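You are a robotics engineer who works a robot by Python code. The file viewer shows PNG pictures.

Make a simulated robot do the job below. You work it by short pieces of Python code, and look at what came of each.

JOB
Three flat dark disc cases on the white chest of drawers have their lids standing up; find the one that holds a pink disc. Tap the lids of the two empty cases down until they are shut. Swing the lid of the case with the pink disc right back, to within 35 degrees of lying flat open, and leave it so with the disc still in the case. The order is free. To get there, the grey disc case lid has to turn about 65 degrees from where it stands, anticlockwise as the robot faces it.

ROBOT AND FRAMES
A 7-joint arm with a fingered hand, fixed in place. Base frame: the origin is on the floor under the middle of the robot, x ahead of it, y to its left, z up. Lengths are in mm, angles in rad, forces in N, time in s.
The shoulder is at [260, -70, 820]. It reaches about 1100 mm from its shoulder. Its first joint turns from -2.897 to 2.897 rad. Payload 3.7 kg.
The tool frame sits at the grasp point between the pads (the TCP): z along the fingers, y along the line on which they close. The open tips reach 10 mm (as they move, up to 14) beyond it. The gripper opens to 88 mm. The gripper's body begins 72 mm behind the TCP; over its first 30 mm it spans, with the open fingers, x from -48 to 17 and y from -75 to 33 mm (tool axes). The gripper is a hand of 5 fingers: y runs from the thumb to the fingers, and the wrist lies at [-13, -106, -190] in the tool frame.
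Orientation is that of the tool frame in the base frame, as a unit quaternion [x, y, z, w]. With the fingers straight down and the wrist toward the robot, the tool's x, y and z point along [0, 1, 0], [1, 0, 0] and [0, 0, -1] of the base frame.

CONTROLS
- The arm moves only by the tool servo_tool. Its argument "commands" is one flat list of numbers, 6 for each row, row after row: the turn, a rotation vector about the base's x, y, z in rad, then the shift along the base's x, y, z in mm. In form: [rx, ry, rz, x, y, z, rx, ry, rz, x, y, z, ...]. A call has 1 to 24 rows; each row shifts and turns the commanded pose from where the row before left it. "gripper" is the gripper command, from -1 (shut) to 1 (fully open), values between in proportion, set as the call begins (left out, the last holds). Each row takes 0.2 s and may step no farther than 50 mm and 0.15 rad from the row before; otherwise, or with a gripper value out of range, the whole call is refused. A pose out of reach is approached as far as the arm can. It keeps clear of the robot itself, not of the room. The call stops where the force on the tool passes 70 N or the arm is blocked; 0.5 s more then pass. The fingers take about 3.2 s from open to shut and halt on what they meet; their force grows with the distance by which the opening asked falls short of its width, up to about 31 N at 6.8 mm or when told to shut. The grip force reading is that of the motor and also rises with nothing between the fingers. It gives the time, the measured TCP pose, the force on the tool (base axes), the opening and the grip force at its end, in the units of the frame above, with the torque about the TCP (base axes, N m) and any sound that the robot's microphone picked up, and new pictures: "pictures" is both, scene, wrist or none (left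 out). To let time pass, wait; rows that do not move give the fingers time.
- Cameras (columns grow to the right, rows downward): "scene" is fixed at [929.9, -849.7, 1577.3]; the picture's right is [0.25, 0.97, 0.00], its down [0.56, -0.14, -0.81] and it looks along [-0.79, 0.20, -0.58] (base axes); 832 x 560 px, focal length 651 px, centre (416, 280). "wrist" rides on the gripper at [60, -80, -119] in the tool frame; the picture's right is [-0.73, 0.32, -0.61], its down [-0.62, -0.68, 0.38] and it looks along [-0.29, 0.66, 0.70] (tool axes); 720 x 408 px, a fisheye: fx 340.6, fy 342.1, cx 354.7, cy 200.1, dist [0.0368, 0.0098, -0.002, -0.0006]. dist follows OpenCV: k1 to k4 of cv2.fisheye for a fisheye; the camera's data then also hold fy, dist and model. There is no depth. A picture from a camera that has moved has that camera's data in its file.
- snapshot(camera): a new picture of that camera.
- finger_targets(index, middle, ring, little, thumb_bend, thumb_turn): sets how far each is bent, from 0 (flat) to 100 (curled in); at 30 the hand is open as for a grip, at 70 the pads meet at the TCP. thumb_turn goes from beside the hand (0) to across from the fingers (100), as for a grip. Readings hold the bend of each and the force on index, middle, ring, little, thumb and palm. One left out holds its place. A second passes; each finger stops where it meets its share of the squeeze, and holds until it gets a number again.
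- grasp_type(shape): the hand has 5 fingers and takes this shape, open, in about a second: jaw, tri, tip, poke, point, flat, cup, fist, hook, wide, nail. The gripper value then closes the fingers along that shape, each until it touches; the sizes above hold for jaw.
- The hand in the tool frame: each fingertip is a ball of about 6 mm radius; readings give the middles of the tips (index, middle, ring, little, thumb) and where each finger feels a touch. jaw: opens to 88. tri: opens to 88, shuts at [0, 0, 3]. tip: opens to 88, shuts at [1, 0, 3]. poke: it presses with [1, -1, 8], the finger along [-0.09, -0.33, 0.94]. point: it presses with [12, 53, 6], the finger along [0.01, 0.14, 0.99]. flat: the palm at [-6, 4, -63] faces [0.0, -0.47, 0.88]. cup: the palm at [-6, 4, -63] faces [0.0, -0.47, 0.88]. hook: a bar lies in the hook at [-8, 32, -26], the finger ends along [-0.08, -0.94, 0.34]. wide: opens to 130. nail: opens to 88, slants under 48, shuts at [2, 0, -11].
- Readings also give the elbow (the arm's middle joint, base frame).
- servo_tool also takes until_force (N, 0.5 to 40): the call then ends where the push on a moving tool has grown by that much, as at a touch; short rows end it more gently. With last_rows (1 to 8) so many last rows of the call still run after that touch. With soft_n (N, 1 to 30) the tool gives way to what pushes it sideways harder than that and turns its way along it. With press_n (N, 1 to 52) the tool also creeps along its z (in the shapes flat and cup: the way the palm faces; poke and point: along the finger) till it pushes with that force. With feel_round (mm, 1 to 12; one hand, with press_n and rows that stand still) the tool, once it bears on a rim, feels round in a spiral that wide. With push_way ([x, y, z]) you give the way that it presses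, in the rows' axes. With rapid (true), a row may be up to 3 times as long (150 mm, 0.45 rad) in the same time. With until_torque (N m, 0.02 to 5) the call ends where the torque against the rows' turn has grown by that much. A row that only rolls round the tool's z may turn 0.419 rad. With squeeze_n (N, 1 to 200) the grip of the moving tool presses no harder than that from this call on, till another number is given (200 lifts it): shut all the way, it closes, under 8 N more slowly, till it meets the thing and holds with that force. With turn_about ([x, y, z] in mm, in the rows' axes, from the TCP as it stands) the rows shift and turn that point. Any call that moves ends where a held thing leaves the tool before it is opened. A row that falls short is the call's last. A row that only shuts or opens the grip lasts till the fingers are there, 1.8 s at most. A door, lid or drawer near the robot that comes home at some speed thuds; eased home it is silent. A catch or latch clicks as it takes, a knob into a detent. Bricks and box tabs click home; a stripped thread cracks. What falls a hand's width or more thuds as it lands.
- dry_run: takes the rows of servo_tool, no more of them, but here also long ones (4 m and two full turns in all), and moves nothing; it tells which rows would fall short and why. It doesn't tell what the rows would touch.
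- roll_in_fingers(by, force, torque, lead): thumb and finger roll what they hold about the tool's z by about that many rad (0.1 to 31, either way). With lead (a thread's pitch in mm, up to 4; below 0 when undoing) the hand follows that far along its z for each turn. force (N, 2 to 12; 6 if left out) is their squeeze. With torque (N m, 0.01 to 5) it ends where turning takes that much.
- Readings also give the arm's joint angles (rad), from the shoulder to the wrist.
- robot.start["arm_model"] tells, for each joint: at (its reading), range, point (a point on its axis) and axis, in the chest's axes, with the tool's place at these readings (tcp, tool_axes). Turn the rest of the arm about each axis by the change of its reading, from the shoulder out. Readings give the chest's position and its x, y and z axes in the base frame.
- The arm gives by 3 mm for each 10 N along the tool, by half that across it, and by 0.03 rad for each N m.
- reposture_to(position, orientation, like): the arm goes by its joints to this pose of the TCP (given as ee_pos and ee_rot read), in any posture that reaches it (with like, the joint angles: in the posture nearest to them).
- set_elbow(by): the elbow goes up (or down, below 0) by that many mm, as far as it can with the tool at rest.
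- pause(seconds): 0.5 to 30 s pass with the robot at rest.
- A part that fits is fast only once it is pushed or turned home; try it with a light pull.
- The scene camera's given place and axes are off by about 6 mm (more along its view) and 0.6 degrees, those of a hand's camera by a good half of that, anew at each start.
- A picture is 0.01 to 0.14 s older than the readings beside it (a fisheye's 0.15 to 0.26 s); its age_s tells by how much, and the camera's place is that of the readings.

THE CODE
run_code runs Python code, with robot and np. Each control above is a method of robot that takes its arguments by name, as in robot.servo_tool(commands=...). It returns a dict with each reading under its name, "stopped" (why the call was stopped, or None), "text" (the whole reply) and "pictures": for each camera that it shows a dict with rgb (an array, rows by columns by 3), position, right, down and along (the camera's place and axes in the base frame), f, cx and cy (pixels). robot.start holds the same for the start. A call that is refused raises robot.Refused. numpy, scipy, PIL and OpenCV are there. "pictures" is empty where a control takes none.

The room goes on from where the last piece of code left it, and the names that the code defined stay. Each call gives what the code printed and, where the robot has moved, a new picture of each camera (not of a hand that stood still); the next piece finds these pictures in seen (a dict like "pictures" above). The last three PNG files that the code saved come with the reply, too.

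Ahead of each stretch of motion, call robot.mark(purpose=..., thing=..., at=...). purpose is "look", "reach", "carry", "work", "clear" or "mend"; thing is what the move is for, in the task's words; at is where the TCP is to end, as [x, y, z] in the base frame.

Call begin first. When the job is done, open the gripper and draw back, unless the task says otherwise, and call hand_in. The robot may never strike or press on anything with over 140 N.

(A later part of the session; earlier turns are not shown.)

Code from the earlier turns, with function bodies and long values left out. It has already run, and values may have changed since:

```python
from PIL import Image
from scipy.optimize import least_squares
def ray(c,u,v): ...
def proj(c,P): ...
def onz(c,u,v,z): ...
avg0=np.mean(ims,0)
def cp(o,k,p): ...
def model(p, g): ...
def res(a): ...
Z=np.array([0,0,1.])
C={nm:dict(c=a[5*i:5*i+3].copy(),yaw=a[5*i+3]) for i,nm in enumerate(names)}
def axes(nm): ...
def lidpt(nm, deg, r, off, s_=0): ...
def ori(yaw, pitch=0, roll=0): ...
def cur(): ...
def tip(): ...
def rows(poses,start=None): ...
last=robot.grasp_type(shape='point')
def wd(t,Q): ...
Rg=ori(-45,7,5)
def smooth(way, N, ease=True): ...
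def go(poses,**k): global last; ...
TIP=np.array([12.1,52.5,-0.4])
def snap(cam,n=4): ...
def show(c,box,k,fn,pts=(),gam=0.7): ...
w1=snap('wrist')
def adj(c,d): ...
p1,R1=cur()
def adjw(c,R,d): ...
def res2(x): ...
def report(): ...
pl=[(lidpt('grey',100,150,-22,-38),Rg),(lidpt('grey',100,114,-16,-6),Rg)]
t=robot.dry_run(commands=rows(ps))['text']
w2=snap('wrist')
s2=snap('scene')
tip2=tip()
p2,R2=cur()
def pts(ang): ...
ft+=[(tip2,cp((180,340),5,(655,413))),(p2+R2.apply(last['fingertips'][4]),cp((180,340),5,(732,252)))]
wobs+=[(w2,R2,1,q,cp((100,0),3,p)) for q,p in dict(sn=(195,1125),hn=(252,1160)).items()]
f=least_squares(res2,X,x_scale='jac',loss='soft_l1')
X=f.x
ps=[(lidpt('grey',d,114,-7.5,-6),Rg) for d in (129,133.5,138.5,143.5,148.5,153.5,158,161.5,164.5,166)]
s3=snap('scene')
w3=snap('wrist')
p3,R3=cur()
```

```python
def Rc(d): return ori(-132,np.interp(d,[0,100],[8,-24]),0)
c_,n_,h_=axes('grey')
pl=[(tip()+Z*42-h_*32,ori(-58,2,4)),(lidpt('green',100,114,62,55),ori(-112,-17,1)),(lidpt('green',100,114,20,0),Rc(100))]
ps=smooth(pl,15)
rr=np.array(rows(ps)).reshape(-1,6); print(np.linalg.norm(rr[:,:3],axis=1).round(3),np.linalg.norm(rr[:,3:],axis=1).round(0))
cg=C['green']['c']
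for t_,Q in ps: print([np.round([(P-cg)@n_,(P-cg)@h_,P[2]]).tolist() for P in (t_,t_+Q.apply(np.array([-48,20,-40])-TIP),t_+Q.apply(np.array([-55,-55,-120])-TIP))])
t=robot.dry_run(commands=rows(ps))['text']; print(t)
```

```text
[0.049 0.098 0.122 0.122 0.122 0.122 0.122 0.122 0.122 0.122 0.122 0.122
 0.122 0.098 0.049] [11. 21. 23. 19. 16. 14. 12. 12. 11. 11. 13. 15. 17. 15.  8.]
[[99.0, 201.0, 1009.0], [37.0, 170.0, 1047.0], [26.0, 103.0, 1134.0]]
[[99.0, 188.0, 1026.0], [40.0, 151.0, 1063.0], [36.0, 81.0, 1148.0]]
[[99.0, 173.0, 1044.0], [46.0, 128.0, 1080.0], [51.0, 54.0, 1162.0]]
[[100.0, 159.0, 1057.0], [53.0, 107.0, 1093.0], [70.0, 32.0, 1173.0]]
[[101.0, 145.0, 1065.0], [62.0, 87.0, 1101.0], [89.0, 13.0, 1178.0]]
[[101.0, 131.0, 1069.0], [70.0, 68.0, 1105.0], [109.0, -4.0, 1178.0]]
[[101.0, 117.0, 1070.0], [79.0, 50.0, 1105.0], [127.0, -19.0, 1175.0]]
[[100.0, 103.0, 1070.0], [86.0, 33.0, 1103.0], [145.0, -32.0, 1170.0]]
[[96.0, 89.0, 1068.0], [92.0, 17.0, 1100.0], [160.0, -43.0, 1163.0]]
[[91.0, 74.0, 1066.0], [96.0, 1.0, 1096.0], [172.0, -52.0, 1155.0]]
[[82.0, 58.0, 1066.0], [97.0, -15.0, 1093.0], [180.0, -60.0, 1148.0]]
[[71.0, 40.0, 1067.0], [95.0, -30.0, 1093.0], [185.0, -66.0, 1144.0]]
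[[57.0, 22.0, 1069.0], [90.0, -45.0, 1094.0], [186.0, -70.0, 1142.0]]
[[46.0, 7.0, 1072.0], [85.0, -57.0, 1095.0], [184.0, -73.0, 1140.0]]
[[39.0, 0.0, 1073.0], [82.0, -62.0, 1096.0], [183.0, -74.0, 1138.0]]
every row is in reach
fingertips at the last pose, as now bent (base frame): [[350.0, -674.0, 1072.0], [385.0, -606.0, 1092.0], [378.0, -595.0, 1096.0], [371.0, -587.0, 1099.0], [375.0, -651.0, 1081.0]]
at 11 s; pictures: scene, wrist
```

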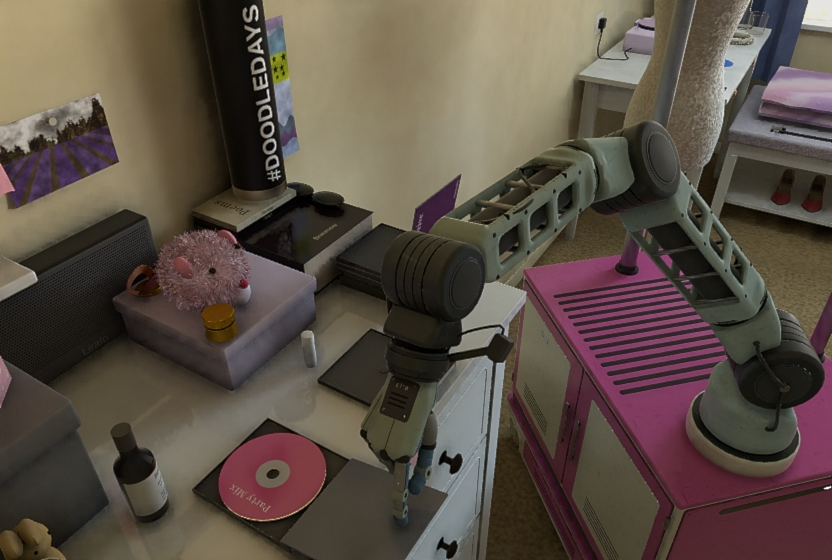

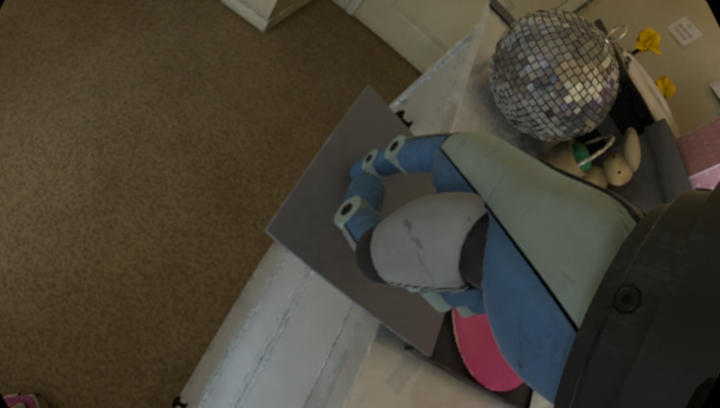

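```python
robot.mark(purpose='reach',thing='lid of the empty green case',at=[float(x) for x in ps[-1][0]-ps[-1][1].apply(TIP)])
go(ps)
s4=snap('scene'); w4=snap('wrist'); p4,R4=cur(); tip4=tip()
show(adj(s4,X[20:26]),(260,240,580,560),4,'s1.png',pts([168,100.3,100.3]))
show(adjw(w4,R4,X[26:]),(0,0,720,408),2,'w1.png',pts([168,100.3,100.3]))
```

```text
time: 14.5
ee_pos: [375.3, -629.8, 1051.1]
ee_rot: [0.912, -0.352, -0.073, 0.196]
force: [-0.1, 0.2, 0.8]
torque: [0.0, 0.01, 0.0]
width: 80.7
gripper_force: 0.1
shape: point
bend: [29.0, 100.0, 100.0, 100.0, 99.0, 87.0]
finger forces: [0.1, 0.1, 0.0, 0.0, 0.0, 0.0]
fingertips: [[12.1, 52.5, -0.4], [-8.1, -6.2, -48.1], [-20.7, -7.6, -53.7], [-30.9, -8.0, -56.7], [15.3, 26.2, -22.7]]
joint angles: [-1.169, -0.11, -2.183, 1.85, -1.243, 1.196, 1.768]
elbow: [261.2, -151.1, 1280.6]
joints allow a turn about the tool's z of: [1.571, -0.873]
chest position: [260.1, -0.6, 819.5]
chest axes: [[1.0, 0.0001, -0.0008], [-0.0001, 1.0, 0.001], [0.0008, -0.001, 1.0]]
tip [ 352.2 -673.2 1073. ] aim [ 350.8 -674.7 1073. ]
at 15 s; pictures: scene, wrist, s1.png, w1.png
```

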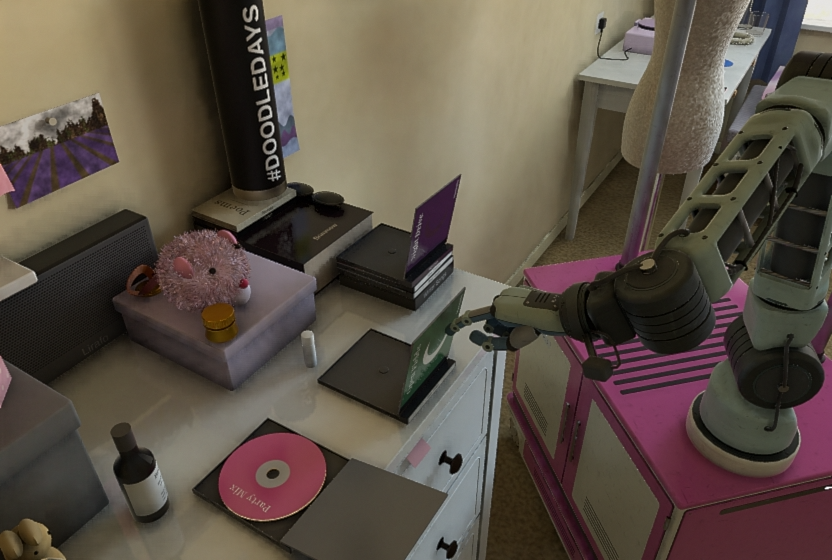

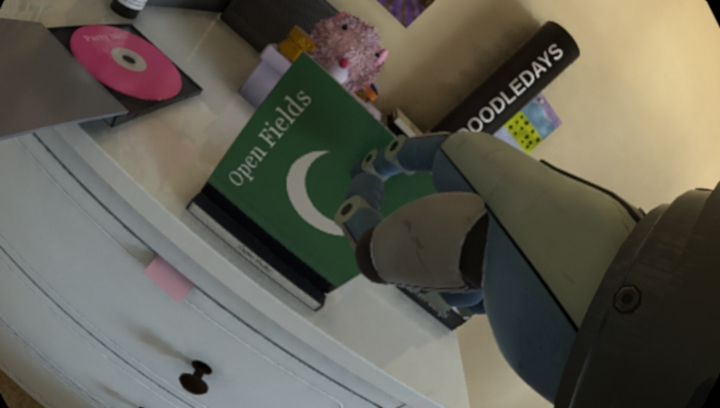

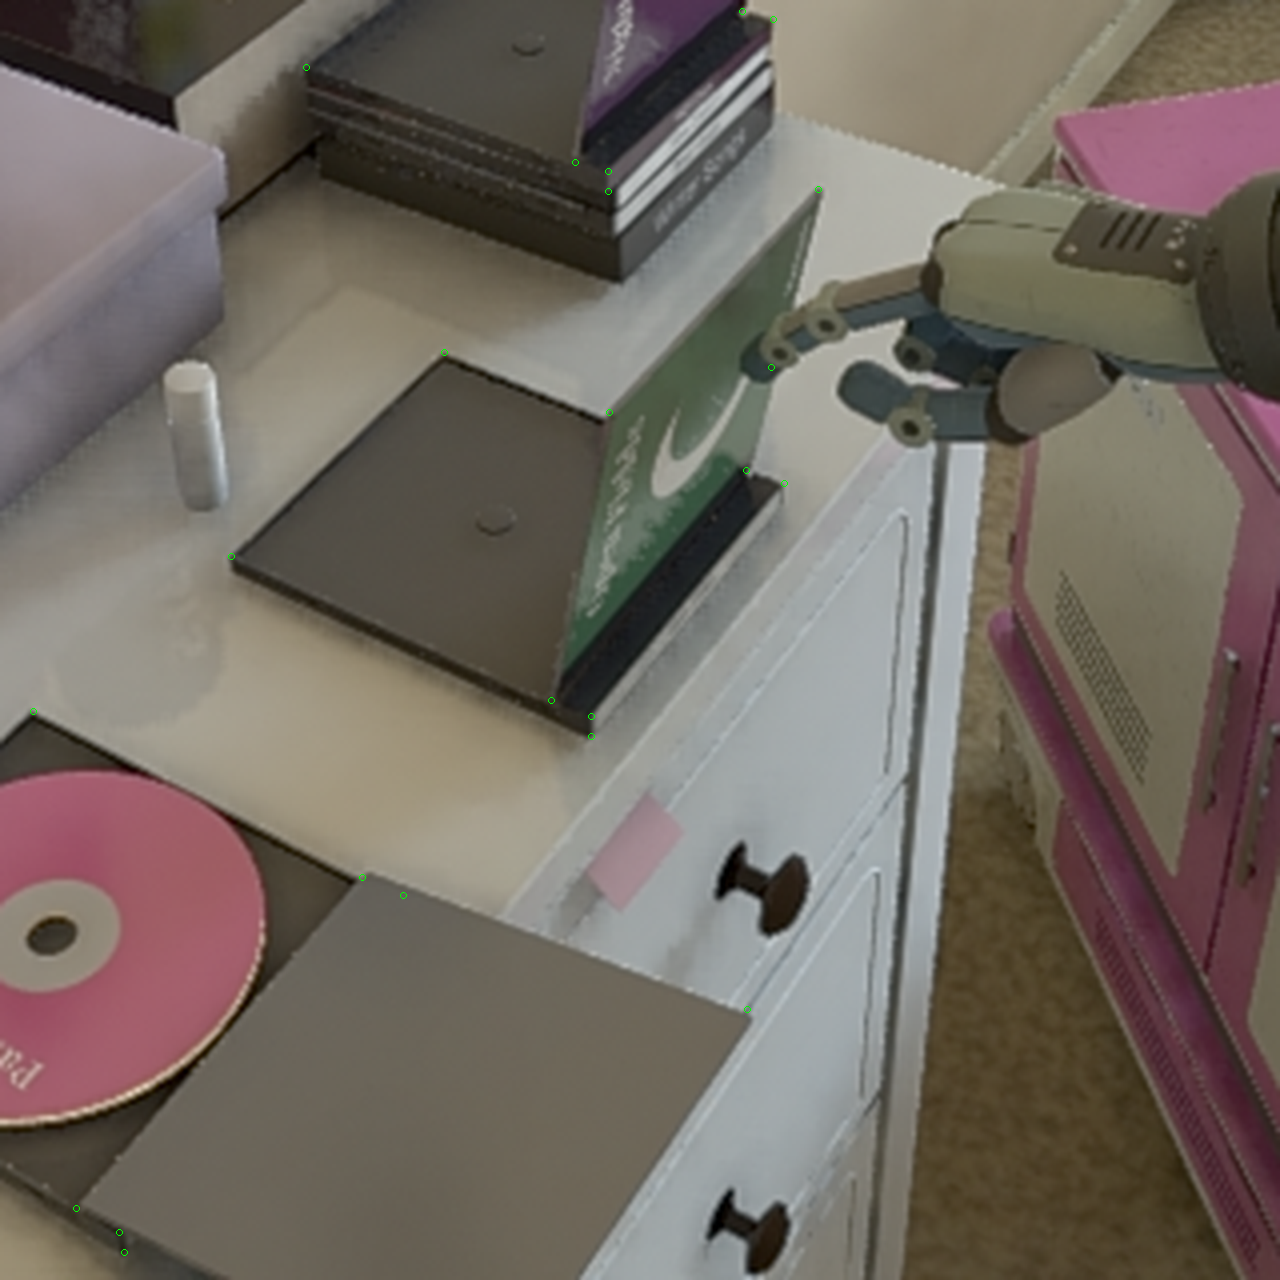

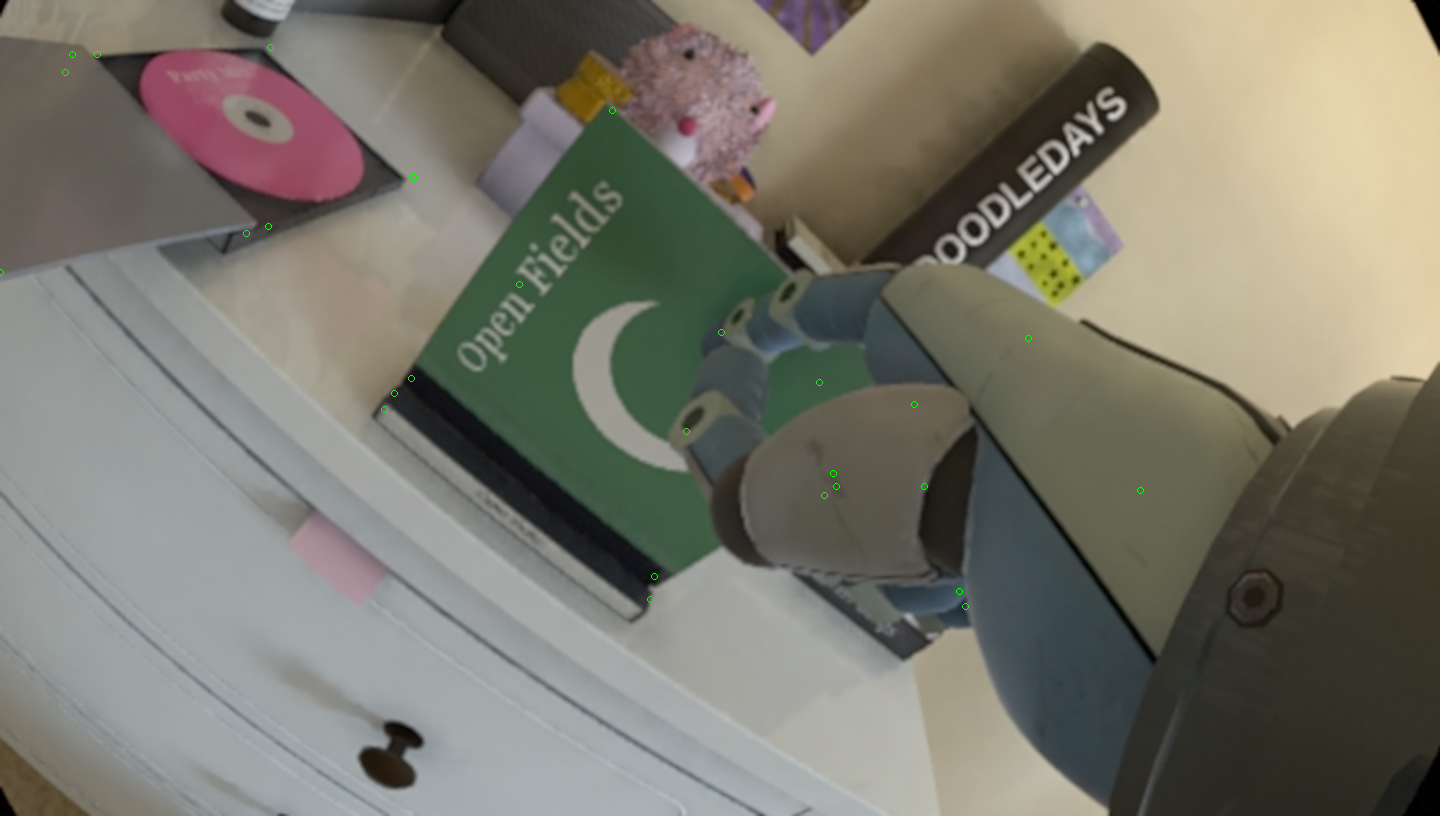

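```python
ft+=[(tip4,cp((260,240),4,(761,362))),(p4+R4.apply(last['fingertips'][4]),cp((260,240),4,(861,384))),(p3+R3.apply(TIP),cp((180,300),4,(884,884)))]
wobs+=[(w4,R4,1,q,cp((0,0),2,p)) for q,p in dict(ln=(608,105),snb=(374,415),sn=(384,398),sf=(648,607)).items()]
wobs+=[(w4,R4,0,q,cp((0,0),2,p)) for q,p in dict(tf=(405,178),tn=(265,48)).items()]
def res3(x): return res2(x)+list((proj(adjw(w3,R3,x[26:32]),p3+R3.apply(TIP))[0]-cp((100,0),3,(780,510)))/2.5)
f=least_squares(res3,X,x_scale='jac',loss='soft_l1'); X=f.x; report()
def closing(nm,degs): return [(lidpt(nm,d,113,8,0),Rc(d)) for d in degs]
ps=closing('green',(103.5,100,96,91,85,78,71,64,57,50,43,36,29,23,17,12,8,6))
t=robot.dry_run(commands=rows(ps))['text']; print(t)
robot.mark(purpose='work',thing='lid of the empty green case',at=[float(x) for x in lidpt('green',0,113,8)-Rc(0).apply(TIP)])
if 'every row' in t: go(ps)
s5=snap('scene'); w5=snap('wrist'); p5,R5=cur(); tip5=tip()
show(adj(s5,X[20:26]),(290,270,490,440),6,'s1.png',pts([169,6,100.3]))
show(adjw(w5,R5,X[26:]),(0,0,720,408),2,'w1.png',pts([169,6,100.3]))
```

```text
rms 0.83 dims [126.7  14.8 130.9   9.2 123.9] scene [-2.328 -0.023 -2.042 -0.008  0.005  0.016] wrist [-1.789e+00  6.940e-01 -1.810e-01 -4.000e-03 -0.000e+00  1.000e-03]
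grey [ 469.8 -858.5  968.2] [ 45.1 100.2] sd [1.2 0.8 1.8]
green [ 328.2 -703.1  967.8] [ 45.1 100.3] sd [1.4 0.7 1.7]
purple [ 106.5 -645.  1010.9] [ 44.4 100.4] sd [5.9 1.7 4.1]
every row is in reach
fingertips at the last pose, as now bent (base frame): [[248.0, -783.0, 987.0], [269.0, -730.0, 1041.0], [260.0, -720.0, 1046.0], [252.0, -713.0, 1049.0], [266.0, -767.0, 1011.0]]
time: 18.6
ee_pos: [274.5, -736.2, 992.8]
ee_rot: [0.932, -0.358, 0.02, -0.049]
force: [0.7, -0.2, 0.6]
torque: [0.03, 0.01, 0.0]
width: 80.7
gripper_force: 0.1
shape: point
bend: [29.0, 100.0, 100.0, 100.0, 99.0, 87.0]
finger forces: [0.0, 0.0, 0.0, 0.0, 0.1, 0.0]
fingertips: [[12.1, 52.5, -0.4], [-8.1, -6.2, -48.1], [-20.7, -7.6, -53.7], [-30.9, -8.0, -56.7], [15.3, 26.2, -22.7]]
joint angles: [-0.951, -0.483, -2.086, 1.496, -0.949, 1.236, 1.323]
elbow: [154.1, -279.6, 1226.2]
joints allow a turn about the tool's z of: [1.222, -2.967]
chest position: [259.9, -0.9, 819.6]
chest axes: [[1.0, 0.0, -0.0006], [0.0, 1.0, 0.0014], [0.0006, -0.0014, 1.0]]
heard: click
tip [ 248.5 -783.1  987.7] aim [ 249.4 -782.1  987.6]
at 19 s; pictures: scene, wrist, s1.png, w1.png
```

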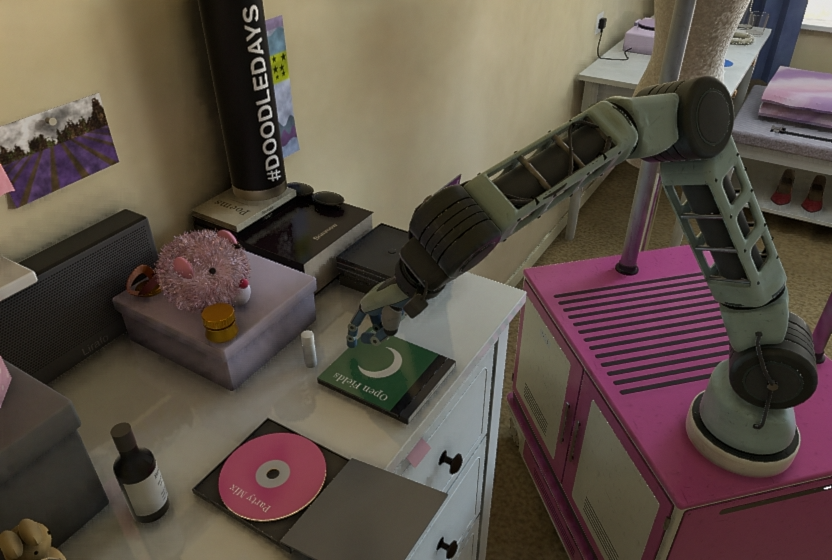

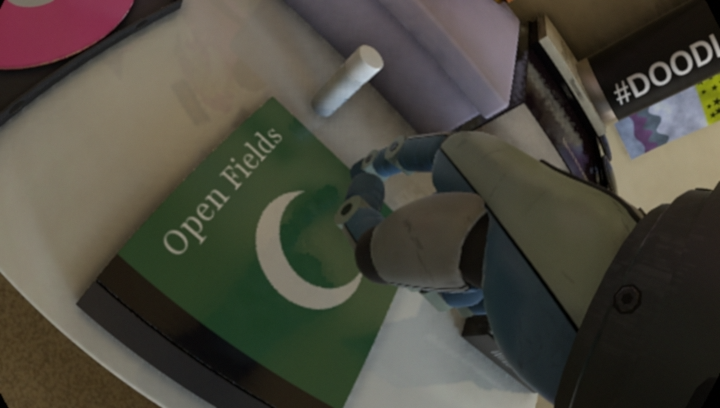

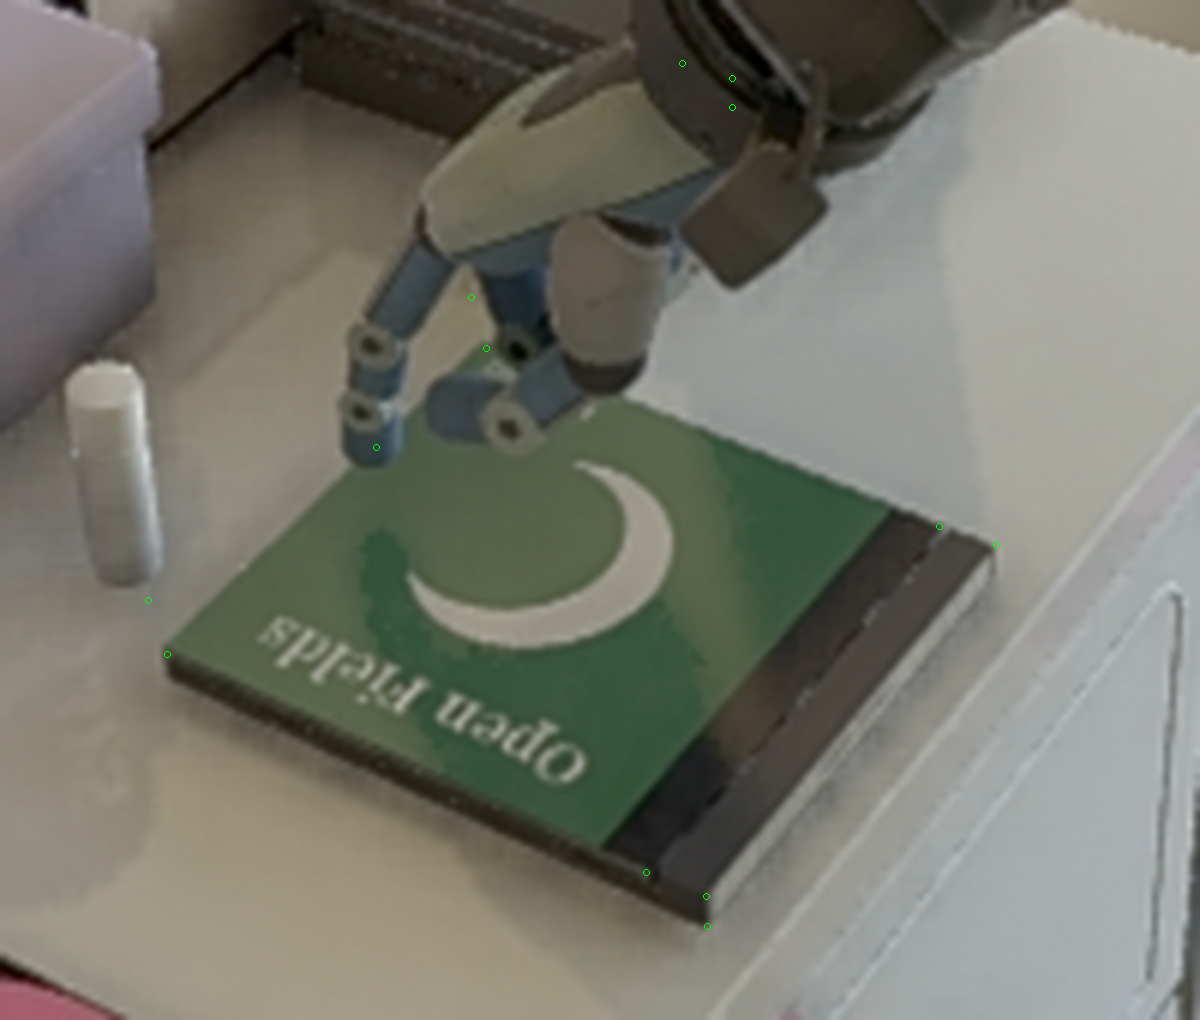

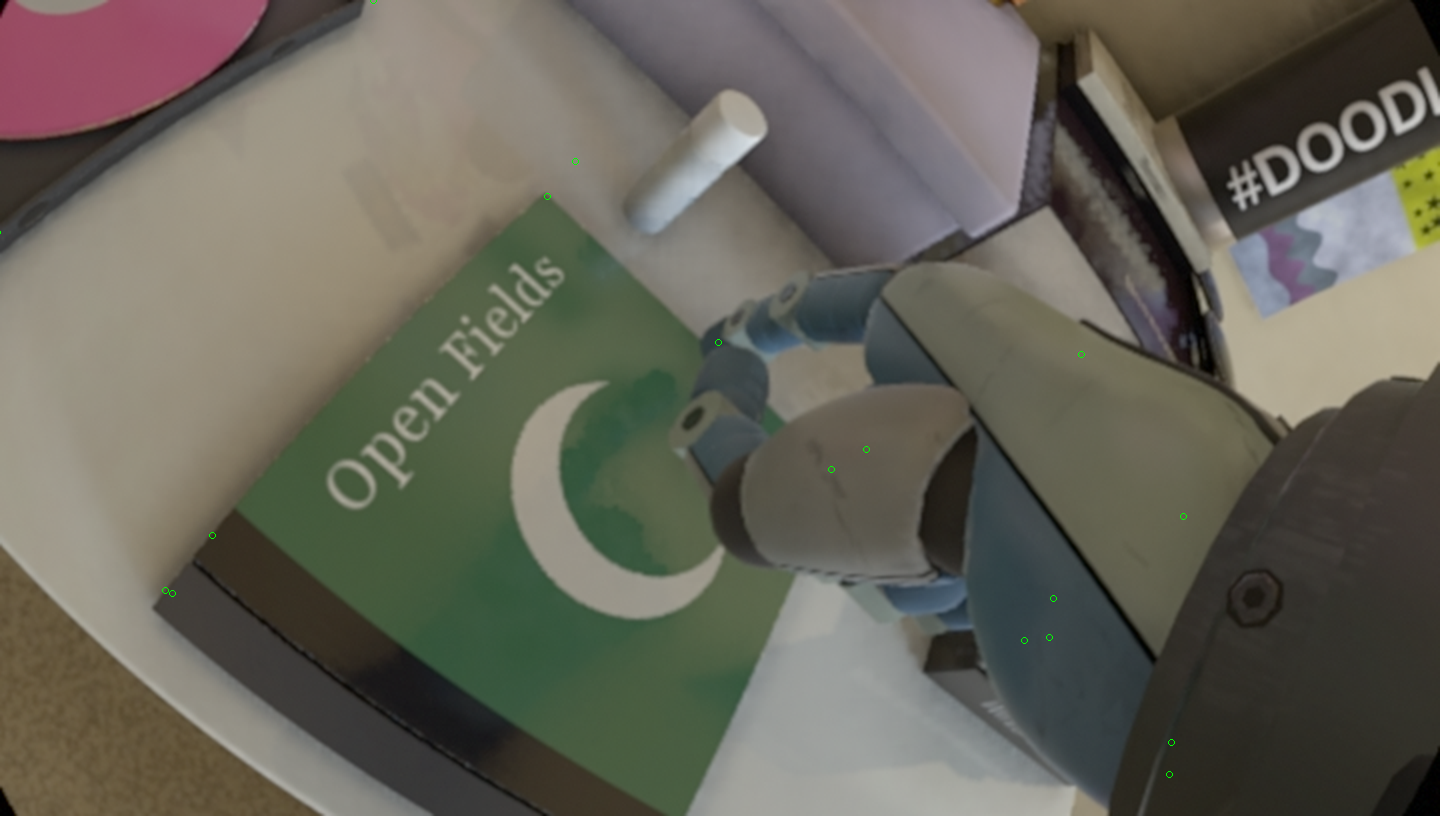

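```python
c_,n_,h_=axes('green'); cg=c_
pl=[(cg+n_*-64+h_*-105+Z*108,ori(-132,-13,0)),(lidpt('purple',100,113,22,0),Rc(100))]
ps=smooth(pl,10)
for t_,Q in ps: print([np.round([(P-cg)@n_,(P-cg)@h_,P[2]]).tolist() for P in (t_,t_+Q.apply(np.array([-48,35,-55])-TIP))])
t=robot.dry_run(commands=rows(ps+closing('purple',(100,80,60,40,20,0))))['text']; print(t)
robot.mark(purpose='reach',thing='lid of the empty purple case',at=[float(x) for x in ps[-1][0]-ps[-1][1].apply(TIP)])
if 'every row' in t: go(ps)
s6=snap('scene'); w6=snap('wrist'); p6,R6=cur(); tip6=tip()
show(adj(s6,X[20:26]),(300,150,540,430),5,'s1.png',pts([169,0,100.3]))
show(adjw(w6,R6,X[26:]),(0,0,720,408),2,'w1.png',pts([169,0,100.3]))
```

```text
[[-107.0, -8.0, 995.0], [-97.0, -69.0, 1051.0]]
[[-97.0, -24.0, 1011.0], [-84.0, -85.0, 1066.0]]
[[-84.0, -44.0, 1030.0], [-68.0, -105.0, 1084.0]]
[[-74.0, -65.0, 1048.0], [-54.0, -126.0, 1100.0]]
[[-67.0, -88.0, 1065.0], [-43.0, -149.0, 1115.0]]
[[-64.0, -112.0, 1080.0], [-37.0, -173.0, 1128.0]]
[[-64.0, -137.0, 1093.0], [-35.0, -199.0, 1140.0]]
[[-68.0, -164.0, 1105.0], [-36.0, -226.0, 1150.0]]
[[-72.0, -186.0, 1114.0], [-38.0, -248.0, 1158.0]]
[[-74.0, -198.0, 1118.0], [-39.0, -259.0, 1161.0]]
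every row is in reach
fingertips at the last pose, as now bent (base frame): [[25.0, -724.0, 1018.0], [45.0, -672.0, 1074.0], [36.0, -663.0, 1079.0], [28.0, -656.0, 1082.0], [43.0, -708.0, 1043.0]]
time: 21.8
ee_pos: [159.4, -572.9, 1096.9]
ee_rot: [0.914, -0.349, -0.076, 0.193]
force: [-0.2, -0.6, 0.4]
torque: [0.01, 0.0, 0.02]
width: 80.7
gripper_force: 0.2
shape: point
bend: [29.0, 100.0, 100.0, 100.0, 99.0, 87.0]
finger forces: [0.1, 0.0, 0.1, 0.0, 0.1, 0.1]
fingertips: [[12.1, 52.5, -0.4], [-8.1, -6.2, -48.1], [-20.7, -7.6, -53.7], [-30.9, -8.0, -56.7], [15.3, 26.2, -22.7]]
joint angles: [-0.557, 0.309, -2.34, 2.005, -0.661, 0.511, 1.044]
elbow: [370.6, -33.8, 1272.8]
joints allow a turn about the tool's z of: [2.967, -0.175]
chest position: [260.1, -0.3, 819.6]
chest axes: [[1.0, 0.0, -0.0008], [0.0, 1.0, 0.0007], [0.0008, -0.0007, 1.0]]
tip [ 136.6 -616.7 1118.5] aim [ 136.  -616.1 1118.4]
at 22 s; pictures: scene, wrist, s1.png, w1.png
```

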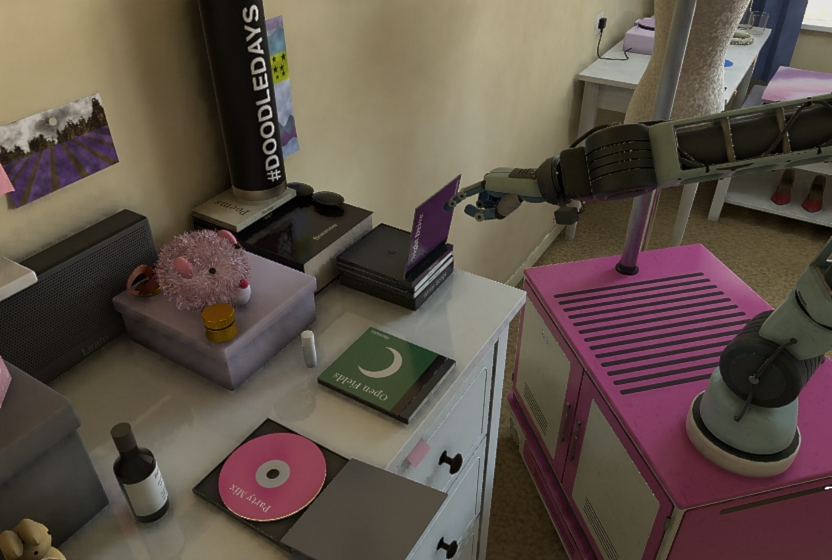

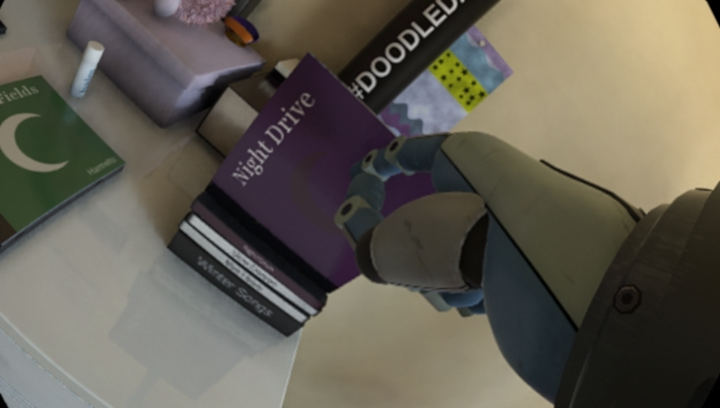

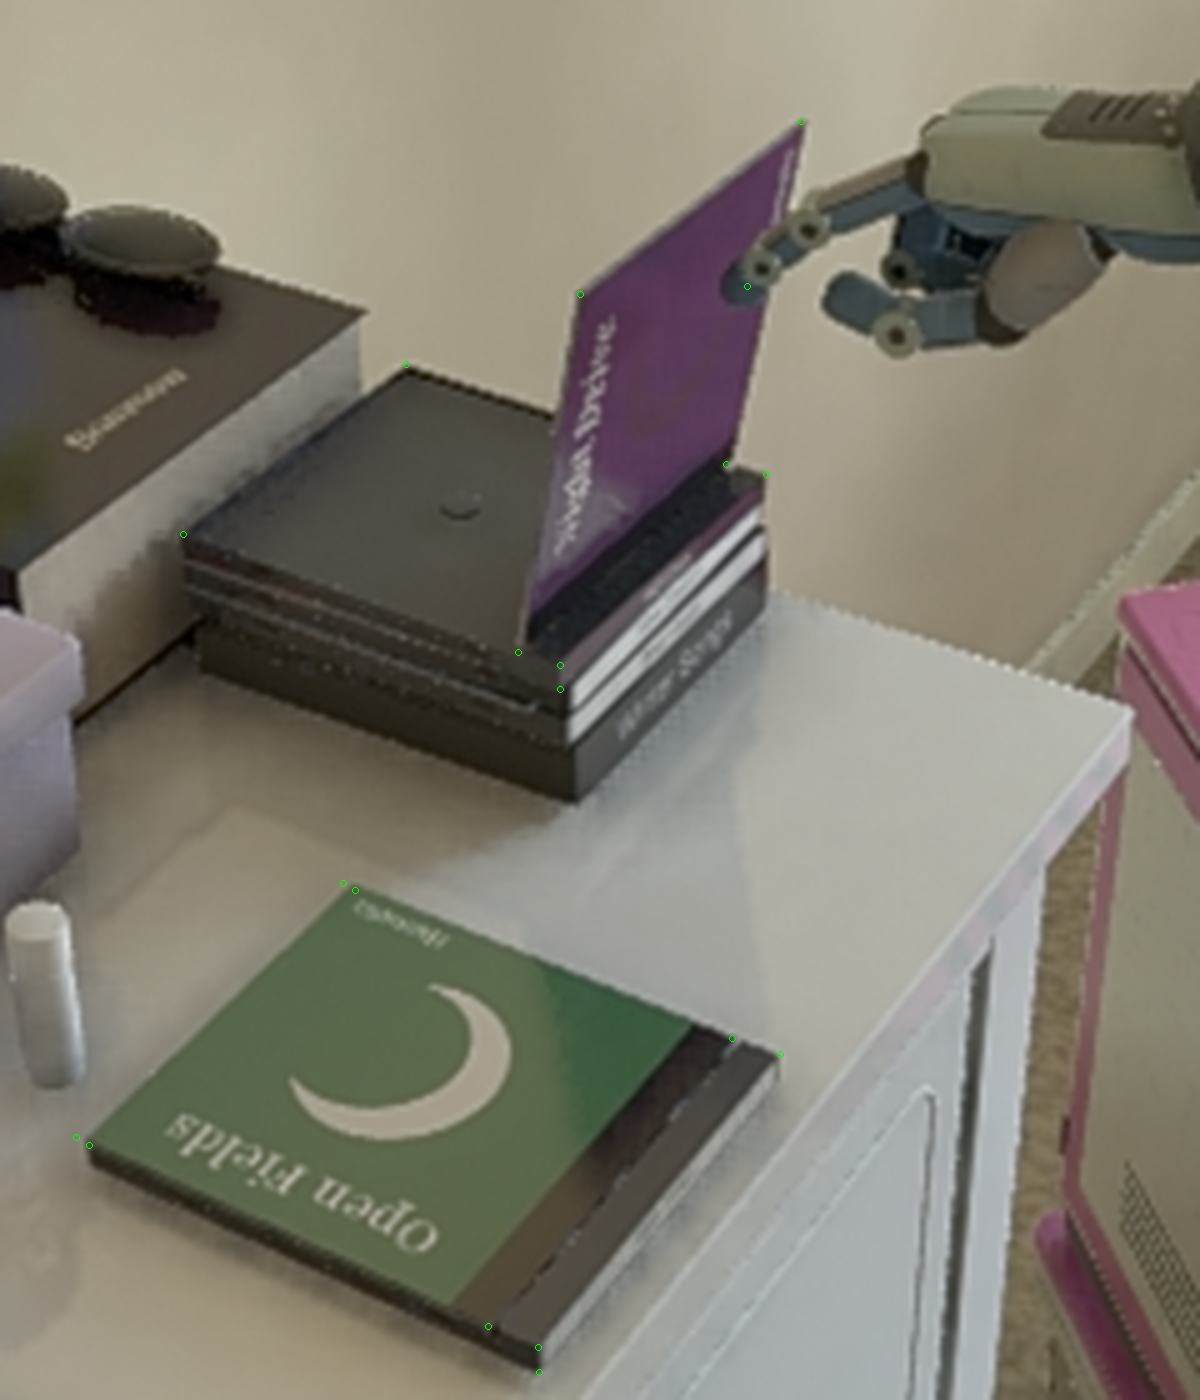

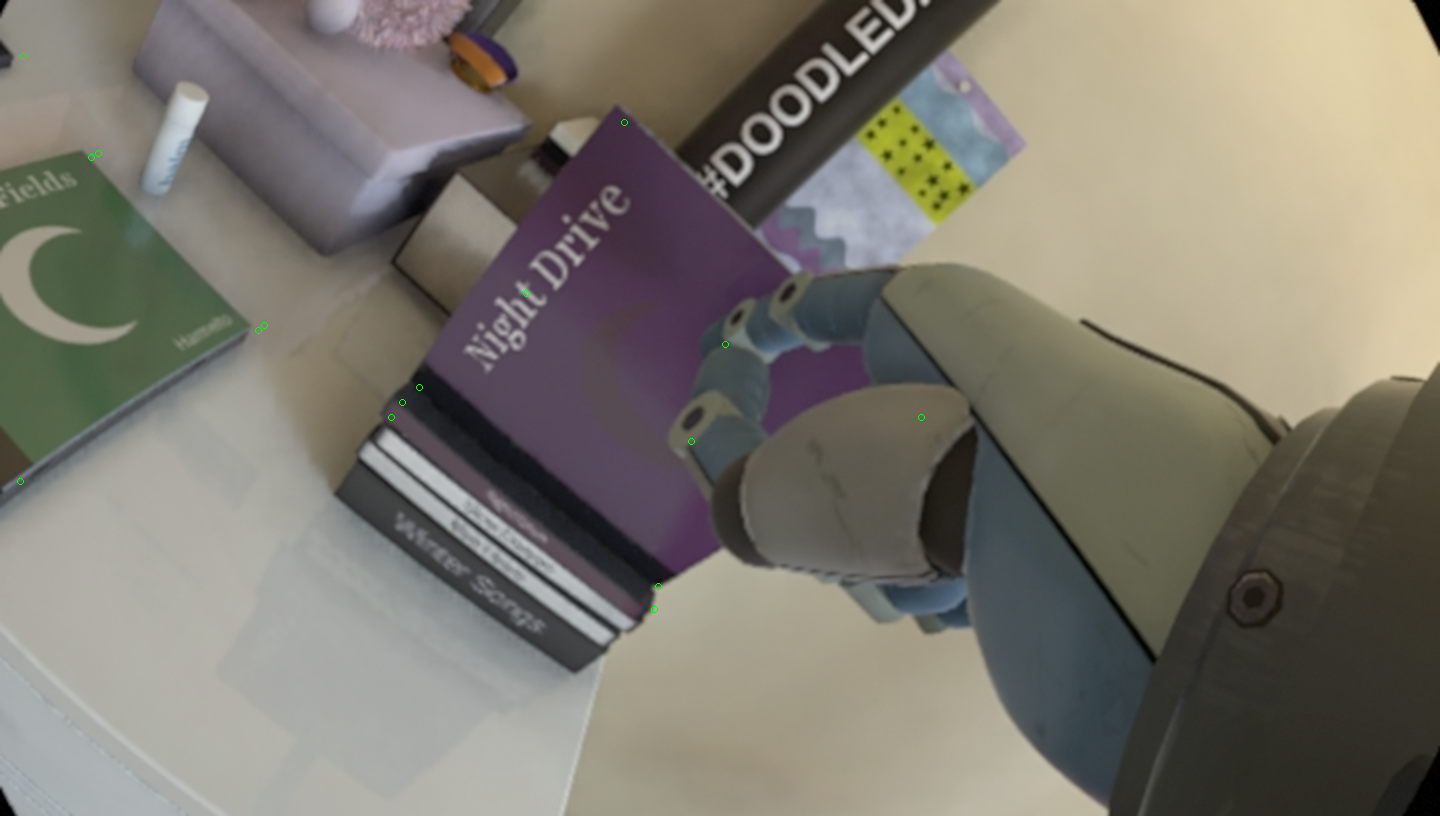

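```python
ps=closing('purple',(103.5,100,96,91,85,78,71,64,57,50,43,36,29,23,17,12,8,6))
t=robot.dry_run(commands=rows(ps))['text']; print(t)
robot.mark(purpose='work',thing='lid of the empty purple case',at=[float(x) for x in ps[-1][0]-ps[-1][1].apply(TIP)])
if 'every row' in t: go(ps)
s7=snap('scene'); w7=snap('wrist'); p7,R7=cur()
show(adj(s7,X[20:26]),(310,160,490,320),7,'s1.png',pts([169,0,0]))
show(adjw(w7,R7,X[26:]),(0,0,720,408),2,'w1.png',pts([169,0,0]))
```

```text
every row is in reach
fingertips at the last pose, as now bent (base frame): [[26.0, -722.0, 1030.0], [47.0, -669.0, 1083.0], [38.0, -659.0, 1089.0], [31.0, -653.0, 1092.0], [44.0, -706.0, 1054.0]]
time: 26.4
ee_pos: [53.1, -675.6, 1034.9]
ee_rot: [0.931, -0.361, 0.02, -0.049]
force: [-0.2, 1.0, -0.1]
torque: [0.01, 0.0, 0.03]
width: 80.7
gripper_force: 0.1
shape: point
bend: [29.0, 100.0, 100.0, 100.0, 99.0, 87.0]
finger forces: [0.0, 0.0, 0.0, 0.0, 0.0, 0.1]
fingertips: [[12.1, 52.5, -0.4], [-8.1, -6.2, -48.1], [-20.7, -7.6, -53.7], [-30.9, -8.0, -56.7], [15.3, 26.2, -22.7]]
joint angles: [-0.49, -0.354, -2.087, 1.527, -0.71, 1.052, 0.857]
elbow: [117.6, -189.1, 1249.5]
joints allow a turn about the tool's z of: [1.396, -2.443]
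chest position: [259.8, -0.7, 819.6]
chest axes: [[1.0, 0.0, -0.0005], [0.0, 1.0, 0.0011], [0.0005, -0.0011, 1.0]]
heard: click
tip [  26.8 -722.4 1029.8] aim [  26.9 -723.1 1030.7]
at 26 s; pictures: scene, wrist, s1.png, w1.png
```

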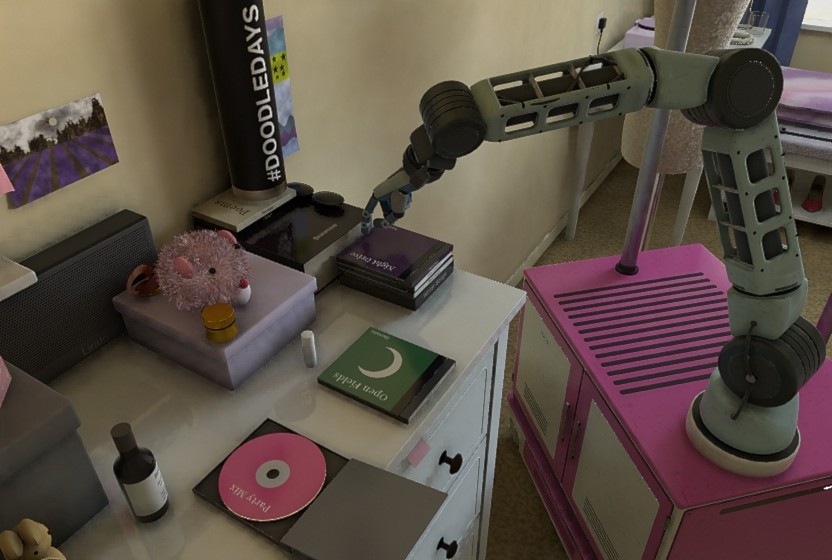

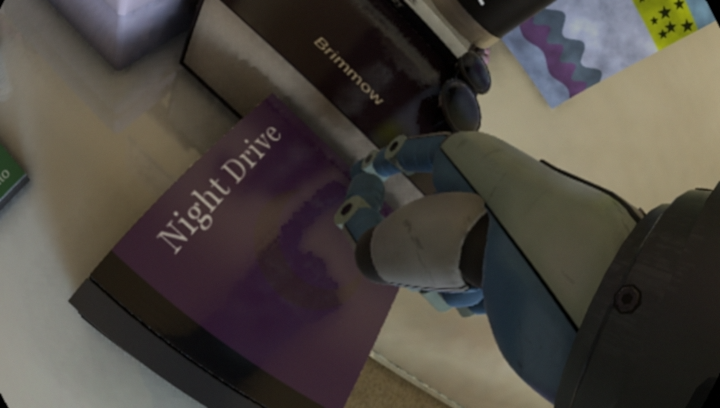

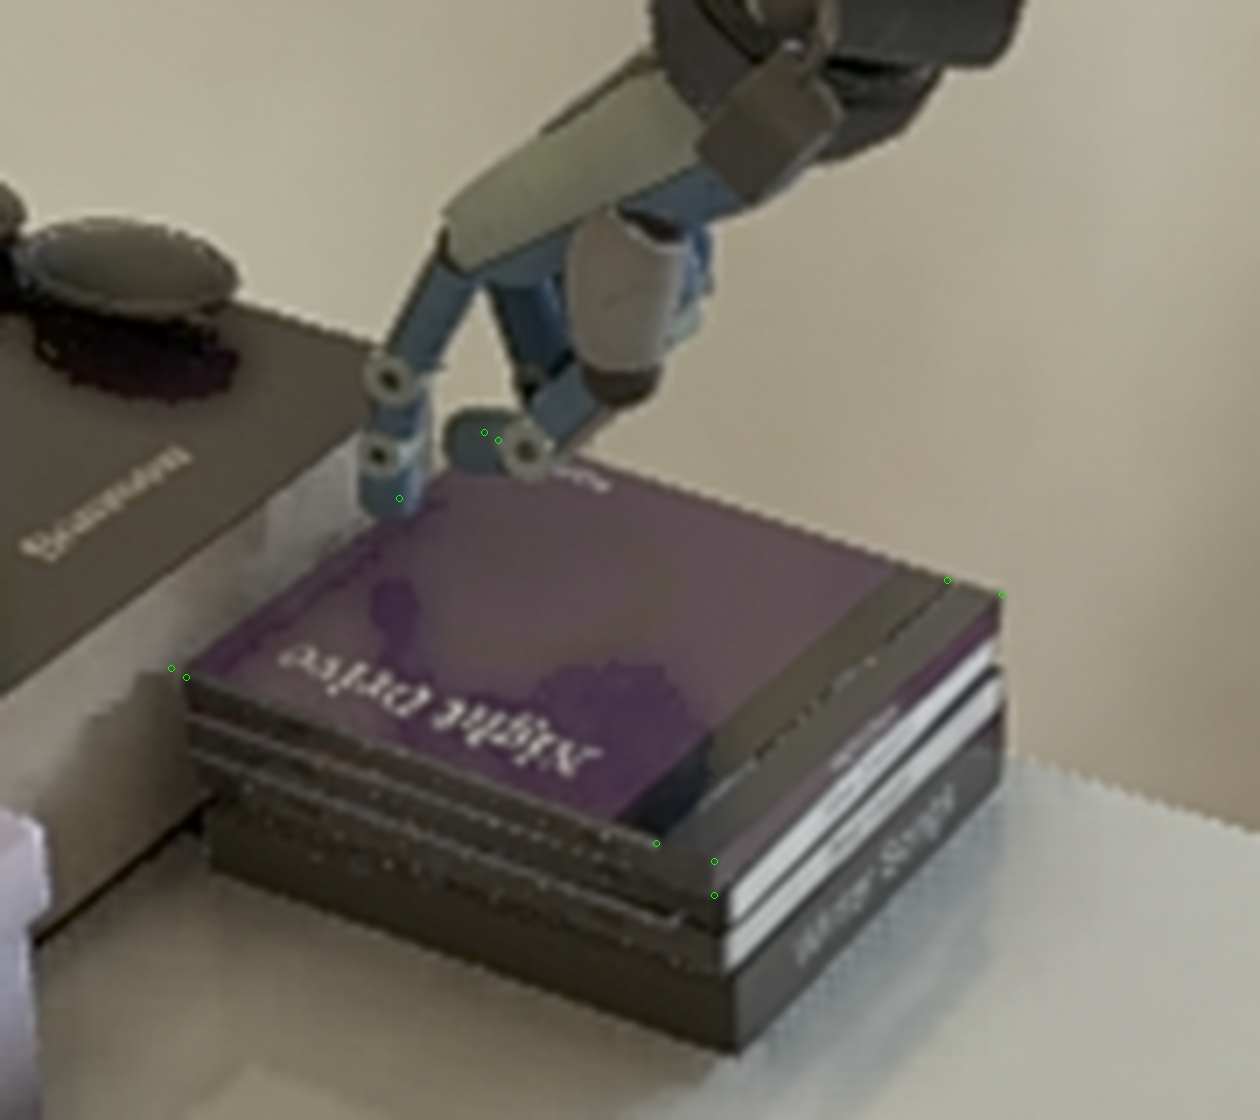

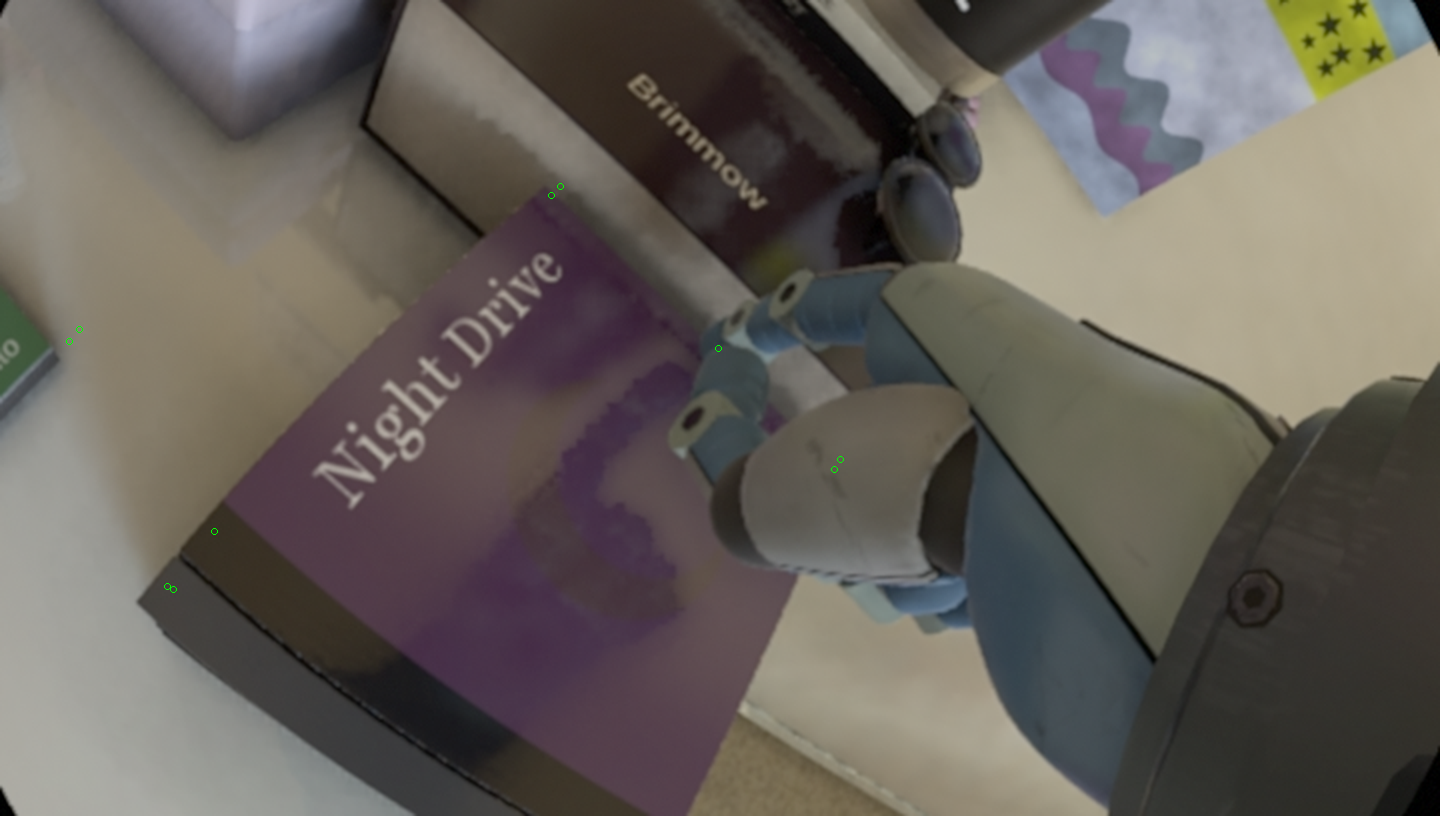

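```python
pl=[(tip()+Z*70+n_*45,ori(-128,4)),(tip()+Z*150+n_*170,ori(-118,0))]
ps=smooth(pl,8)
t=robot.dry_run(commands=rows(ps))['text']; print(t)
robot.mark(purpose='clear',thing='disc cases',at=[float(x) for x in ps[-1][0]-ps[-1][1].apply(TIP)])
if 'every row' in t: go(ps,gripper=1)
s8=snap('scene',6)
show(s8,(170,190,500,560),4,'s1.png')
S=adj(s8,X[20:26]); g=[X[19],X[15],X[16],X[17],-1,1,X[18]]
uv=cp((260,240),4,(751,1018))
e=[(np.linalg.norm(proj(S,model(np.r_[X[:4],np.radians(d)],g)['lf'])[0]-uv).round(1),d) for d in range(140,185)]; print('grey lid',min(e))
d=np.abs(s8['rgb']*avg0[:,:300].mean()/s8['rgb'][:,:300].mean()-avg0).mean(2)
Image.fromarray(np.clip(d*6,0,255).astype(np.uint8)).save('diff.png')
```

```text
every row is in reach
fingertips at the last pose, as now bent (base frame): [[146.0, -602.0, 1180.0], [156.0, -541.0, 1228.0], [145.0, -533.0, 1233.0], [136.0, -528.0, 1236.0], [161.0, -580.0, 1202.0]]
time: 29.0
ee_pos: [160.7, -550.1, 1180.2]
ee_rot: [0.97, -0.243, 0.0, 0.001]
force: [0.8, -0.3, -0.1]
torque: [-0.04, 0.02, 0.01]
width: 80.7
gripper_force: 0.0
shape: point
bend: [29.0, 100.0, 100.0, 100.0, 99.0, 87.0]
finger forces: [0.0, 0.0, 0.0, 0.0, 0.1, 0.1]
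fingertips: [[12.1, 52.5, -0.4], [-8.1, -6.2, -48.1], [-20.7, -7.6, -53.7], [-30.9, -8.0, -56.7], [15.3, 26.2, -22.7]]
joint angles: [-0.218, 0.272, -2.246, 1.611, 0.185, 1.052, 0.047]
elbow: [365.5, -80.2, 1276.4]
joints allow a turn about the tool's z of: [1.92, -2.269]
chest position: [260.0, -0.4, 819.6]
chest axes: [[1.0, 0.0001, -0.0007], [-0.0001, 1.0, 0.0008], [0.0007, -0.0008, 1.0]]
tip [ 146.6 -602.1 1180.7] aim [ 146.9 -602.  1179.8]
grey lid (np.float64(0.6), 169)
at 29 s; pictures: scene, wrist, s1.png, diff.png
```

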